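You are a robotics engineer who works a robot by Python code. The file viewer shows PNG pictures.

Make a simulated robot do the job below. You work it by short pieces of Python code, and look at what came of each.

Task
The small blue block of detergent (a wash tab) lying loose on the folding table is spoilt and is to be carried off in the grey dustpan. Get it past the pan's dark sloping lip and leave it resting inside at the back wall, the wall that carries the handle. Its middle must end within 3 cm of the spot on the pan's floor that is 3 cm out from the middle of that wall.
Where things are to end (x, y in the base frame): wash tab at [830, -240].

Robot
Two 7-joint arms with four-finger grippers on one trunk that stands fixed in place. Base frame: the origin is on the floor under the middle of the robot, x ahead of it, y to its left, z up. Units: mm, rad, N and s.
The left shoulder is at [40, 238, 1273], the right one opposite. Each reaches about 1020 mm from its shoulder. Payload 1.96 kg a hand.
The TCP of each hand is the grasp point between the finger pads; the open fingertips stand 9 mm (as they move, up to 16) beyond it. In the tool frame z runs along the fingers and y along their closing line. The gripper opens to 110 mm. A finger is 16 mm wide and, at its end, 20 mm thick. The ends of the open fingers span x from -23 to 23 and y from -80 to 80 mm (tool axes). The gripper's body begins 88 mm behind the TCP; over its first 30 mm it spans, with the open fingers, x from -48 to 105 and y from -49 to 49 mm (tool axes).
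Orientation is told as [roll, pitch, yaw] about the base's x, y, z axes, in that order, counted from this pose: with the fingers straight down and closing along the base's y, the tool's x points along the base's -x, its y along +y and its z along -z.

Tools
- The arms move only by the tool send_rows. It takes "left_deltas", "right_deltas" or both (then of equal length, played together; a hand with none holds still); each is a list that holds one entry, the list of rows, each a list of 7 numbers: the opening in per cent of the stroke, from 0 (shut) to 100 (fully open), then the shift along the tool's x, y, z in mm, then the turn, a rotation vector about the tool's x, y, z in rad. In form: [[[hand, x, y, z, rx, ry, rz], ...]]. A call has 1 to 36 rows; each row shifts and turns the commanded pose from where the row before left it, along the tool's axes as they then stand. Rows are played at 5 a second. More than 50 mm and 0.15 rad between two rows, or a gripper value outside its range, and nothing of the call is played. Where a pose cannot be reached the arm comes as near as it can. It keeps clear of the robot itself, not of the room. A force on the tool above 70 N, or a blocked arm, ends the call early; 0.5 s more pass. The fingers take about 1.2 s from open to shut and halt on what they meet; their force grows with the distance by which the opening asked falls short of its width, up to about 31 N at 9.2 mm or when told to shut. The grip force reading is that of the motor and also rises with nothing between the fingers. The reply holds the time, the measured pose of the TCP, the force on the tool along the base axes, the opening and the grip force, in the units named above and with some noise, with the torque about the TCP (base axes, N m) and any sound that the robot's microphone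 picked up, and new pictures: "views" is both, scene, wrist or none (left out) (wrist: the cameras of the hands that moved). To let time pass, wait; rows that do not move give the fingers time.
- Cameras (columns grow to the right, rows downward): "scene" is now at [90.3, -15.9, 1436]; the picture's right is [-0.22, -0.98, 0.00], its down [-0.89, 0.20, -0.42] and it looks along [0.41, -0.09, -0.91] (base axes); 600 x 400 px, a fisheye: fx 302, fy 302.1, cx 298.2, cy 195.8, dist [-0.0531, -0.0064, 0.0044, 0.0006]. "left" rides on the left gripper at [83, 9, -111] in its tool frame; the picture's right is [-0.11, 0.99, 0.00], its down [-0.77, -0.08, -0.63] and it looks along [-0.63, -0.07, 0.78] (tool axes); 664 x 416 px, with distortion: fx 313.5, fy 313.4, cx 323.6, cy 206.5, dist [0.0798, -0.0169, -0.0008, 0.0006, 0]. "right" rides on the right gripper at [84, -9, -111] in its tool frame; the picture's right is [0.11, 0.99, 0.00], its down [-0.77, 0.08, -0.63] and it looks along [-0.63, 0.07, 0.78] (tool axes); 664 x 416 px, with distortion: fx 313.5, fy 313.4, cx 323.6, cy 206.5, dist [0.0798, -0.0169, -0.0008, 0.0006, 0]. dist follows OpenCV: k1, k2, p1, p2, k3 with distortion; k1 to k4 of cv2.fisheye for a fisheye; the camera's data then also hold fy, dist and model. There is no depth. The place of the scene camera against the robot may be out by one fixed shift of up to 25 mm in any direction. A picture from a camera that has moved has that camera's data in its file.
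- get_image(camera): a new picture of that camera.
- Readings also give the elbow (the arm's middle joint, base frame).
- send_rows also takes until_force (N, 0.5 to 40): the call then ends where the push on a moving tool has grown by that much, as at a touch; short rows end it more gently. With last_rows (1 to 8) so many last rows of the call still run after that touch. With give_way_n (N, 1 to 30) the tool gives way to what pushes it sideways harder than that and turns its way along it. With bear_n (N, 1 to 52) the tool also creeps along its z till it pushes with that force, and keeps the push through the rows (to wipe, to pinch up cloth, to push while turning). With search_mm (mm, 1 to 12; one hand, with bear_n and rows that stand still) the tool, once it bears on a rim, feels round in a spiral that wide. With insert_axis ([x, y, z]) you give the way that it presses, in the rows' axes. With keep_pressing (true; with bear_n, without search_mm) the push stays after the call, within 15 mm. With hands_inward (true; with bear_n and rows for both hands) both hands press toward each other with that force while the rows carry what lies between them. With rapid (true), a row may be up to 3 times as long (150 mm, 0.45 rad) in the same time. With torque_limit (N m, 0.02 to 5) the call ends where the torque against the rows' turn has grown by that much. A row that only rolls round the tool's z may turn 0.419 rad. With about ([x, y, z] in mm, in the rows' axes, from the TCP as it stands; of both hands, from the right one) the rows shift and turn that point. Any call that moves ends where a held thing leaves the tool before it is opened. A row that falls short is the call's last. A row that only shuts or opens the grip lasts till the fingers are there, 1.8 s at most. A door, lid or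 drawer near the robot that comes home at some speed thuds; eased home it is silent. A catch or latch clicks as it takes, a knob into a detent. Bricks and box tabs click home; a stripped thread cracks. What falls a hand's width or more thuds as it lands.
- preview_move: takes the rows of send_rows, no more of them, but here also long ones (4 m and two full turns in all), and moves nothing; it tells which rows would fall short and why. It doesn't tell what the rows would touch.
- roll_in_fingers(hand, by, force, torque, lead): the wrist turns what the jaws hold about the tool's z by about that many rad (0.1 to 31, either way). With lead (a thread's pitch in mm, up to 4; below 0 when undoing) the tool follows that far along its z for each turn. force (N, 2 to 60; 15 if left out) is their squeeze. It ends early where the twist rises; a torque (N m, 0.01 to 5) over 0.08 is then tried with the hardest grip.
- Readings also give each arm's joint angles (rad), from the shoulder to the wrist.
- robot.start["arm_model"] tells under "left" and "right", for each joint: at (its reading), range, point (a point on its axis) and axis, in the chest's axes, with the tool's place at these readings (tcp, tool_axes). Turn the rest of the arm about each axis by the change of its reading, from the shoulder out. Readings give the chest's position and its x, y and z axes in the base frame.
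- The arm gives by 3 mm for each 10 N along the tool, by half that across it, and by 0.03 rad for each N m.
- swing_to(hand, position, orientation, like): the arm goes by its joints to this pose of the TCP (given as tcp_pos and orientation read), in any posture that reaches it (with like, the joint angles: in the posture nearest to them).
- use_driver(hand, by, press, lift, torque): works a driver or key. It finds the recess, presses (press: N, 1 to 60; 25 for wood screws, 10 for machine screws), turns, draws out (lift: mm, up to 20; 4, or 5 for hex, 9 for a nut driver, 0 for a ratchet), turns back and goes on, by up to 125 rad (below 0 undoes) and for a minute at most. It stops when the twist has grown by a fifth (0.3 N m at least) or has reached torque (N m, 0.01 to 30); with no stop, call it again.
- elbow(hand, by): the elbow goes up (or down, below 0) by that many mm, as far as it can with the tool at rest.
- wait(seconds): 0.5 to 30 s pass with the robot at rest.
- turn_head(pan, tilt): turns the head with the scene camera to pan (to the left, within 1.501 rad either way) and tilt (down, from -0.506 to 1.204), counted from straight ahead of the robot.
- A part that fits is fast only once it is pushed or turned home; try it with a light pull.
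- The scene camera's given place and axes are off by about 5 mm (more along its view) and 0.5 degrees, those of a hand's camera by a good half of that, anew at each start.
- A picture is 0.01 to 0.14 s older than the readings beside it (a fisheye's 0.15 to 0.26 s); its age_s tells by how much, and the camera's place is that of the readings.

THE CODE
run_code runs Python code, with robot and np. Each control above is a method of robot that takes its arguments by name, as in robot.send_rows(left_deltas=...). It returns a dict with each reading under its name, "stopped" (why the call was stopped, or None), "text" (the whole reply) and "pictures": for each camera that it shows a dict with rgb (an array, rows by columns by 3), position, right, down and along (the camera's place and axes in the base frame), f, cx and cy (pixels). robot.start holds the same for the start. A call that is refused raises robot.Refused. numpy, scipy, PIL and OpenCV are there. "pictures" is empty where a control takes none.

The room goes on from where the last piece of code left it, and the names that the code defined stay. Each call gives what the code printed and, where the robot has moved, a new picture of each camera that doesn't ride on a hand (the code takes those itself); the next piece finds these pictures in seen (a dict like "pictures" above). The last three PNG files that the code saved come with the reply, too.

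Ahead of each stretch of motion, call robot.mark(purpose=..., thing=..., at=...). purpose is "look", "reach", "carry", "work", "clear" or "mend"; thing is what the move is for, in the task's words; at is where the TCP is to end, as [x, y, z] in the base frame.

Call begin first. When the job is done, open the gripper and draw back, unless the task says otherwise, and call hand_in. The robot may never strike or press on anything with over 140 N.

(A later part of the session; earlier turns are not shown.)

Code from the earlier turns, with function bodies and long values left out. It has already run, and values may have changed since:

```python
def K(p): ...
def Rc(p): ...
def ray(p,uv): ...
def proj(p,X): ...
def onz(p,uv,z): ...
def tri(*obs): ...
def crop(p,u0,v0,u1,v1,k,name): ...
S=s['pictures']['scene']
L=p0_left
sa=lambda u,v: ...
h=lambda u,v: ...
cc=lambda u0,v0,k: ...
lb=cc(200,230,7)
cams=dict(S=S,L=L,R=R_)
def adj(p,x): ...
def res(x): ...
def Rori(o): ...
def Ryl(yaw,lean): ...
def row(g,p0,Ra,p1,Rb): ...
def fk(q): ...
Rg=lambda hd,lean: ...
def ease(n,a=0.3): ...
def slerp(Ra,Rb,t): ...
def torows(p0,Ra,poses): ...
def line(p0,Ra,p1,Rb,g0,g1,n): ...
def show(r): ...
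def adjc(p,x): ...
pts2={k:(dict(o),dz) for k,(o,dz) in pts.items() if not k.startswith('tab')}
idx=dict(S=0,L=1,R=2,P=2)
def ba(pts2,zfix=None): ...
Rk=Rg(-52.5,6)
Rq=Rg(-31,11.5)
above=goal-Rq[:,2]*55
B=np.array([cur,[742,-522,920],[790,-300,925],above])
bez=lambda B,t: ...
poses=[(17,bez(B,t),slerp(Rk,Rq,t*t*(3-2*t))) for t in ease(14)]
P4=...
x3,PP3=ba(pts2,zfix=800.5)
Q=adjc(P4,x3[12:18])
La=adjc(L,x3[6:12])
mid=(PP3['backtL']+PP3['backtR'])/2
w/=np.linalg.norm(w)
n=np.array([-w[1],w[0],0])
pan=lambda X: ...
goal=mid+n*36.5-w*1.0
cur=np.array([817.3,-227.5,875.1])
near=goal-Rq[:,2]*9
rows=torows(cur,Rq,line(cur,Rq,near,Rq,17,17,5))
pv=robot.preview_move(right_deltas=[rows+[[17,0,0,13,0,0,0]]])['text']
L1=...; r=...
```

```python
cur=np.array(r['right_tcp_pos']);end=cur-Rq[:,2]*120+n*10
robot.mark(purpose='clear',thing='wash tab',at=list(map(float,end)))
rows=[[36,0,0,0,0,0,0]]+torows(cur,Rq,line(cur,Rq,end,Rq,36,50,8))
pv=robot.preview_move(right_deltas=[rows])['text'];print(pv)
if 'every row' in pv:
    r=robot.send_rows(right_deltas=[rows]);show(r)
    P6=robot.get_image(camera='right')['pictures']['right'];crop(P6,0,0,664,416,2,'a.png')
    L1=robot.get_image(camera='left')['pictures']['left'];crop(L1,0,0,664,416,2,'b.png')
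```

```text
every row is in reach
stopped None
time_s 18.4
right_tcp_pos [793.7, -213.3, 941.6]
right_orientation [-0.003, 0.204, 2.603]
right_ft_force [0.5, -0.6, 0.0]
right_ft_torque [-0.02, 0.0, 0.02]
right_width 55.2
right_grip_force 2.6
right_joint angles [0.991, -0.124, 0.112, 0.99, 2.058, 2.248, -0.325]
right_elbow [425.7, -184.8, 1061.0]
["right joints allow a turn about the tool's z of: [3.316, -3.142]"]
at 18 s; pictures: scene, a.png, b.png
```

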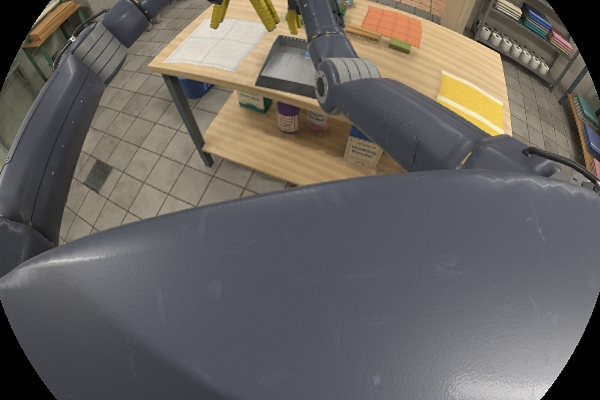

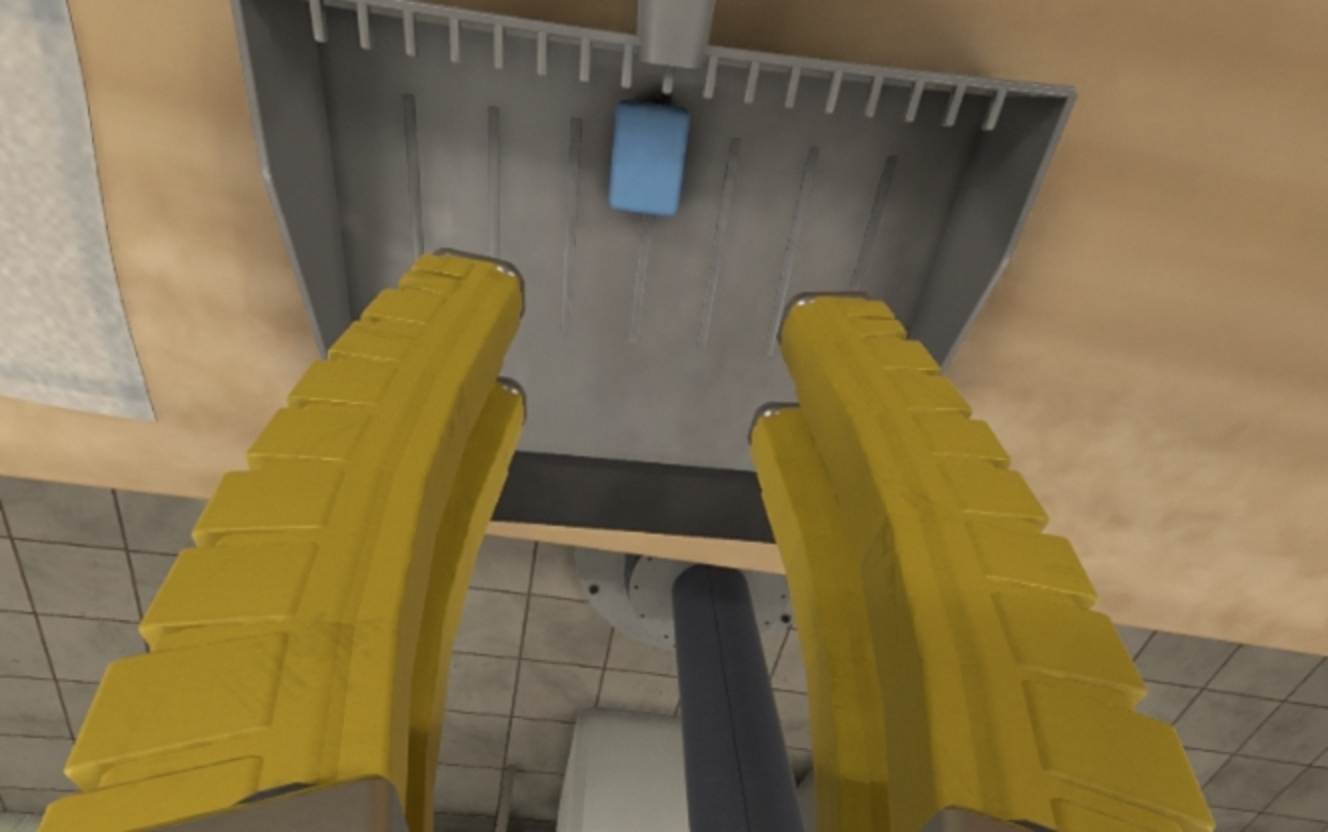

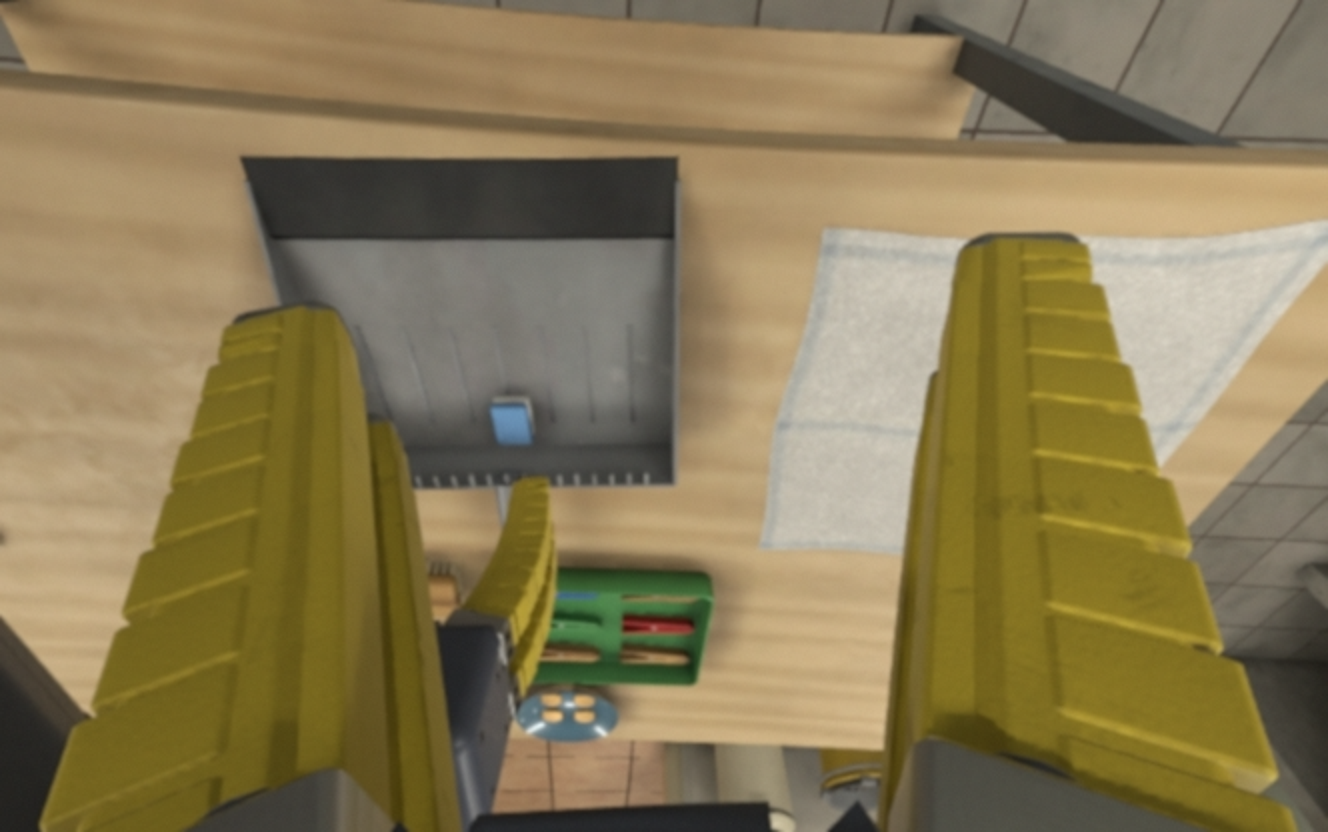

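```python
Q6=adjc(P6,x3[12:18])
X,e=tri((Q6,h(649,160)),(adjc(L1,x3[6:12]),h(511,425)));print(X,e,pan(X),np.linalg.norm(X[:2]-[830,-240]))
print('pan corner',onz(Q6,h(1076,89),849),PP3['backtR'])
```

```text
[ 826.  -229.   820.5] [0.3, 0.3] [ 34.9   1.6 820.5] 11.704699910719626
pan corner [ 791.106 -351.88   849.   ] [ 791.915 -352.353  849.48 ]
at 18 s; pictures: none, as the robot has not moved
```

Request:
hand_in()

```text
Handed in.
```

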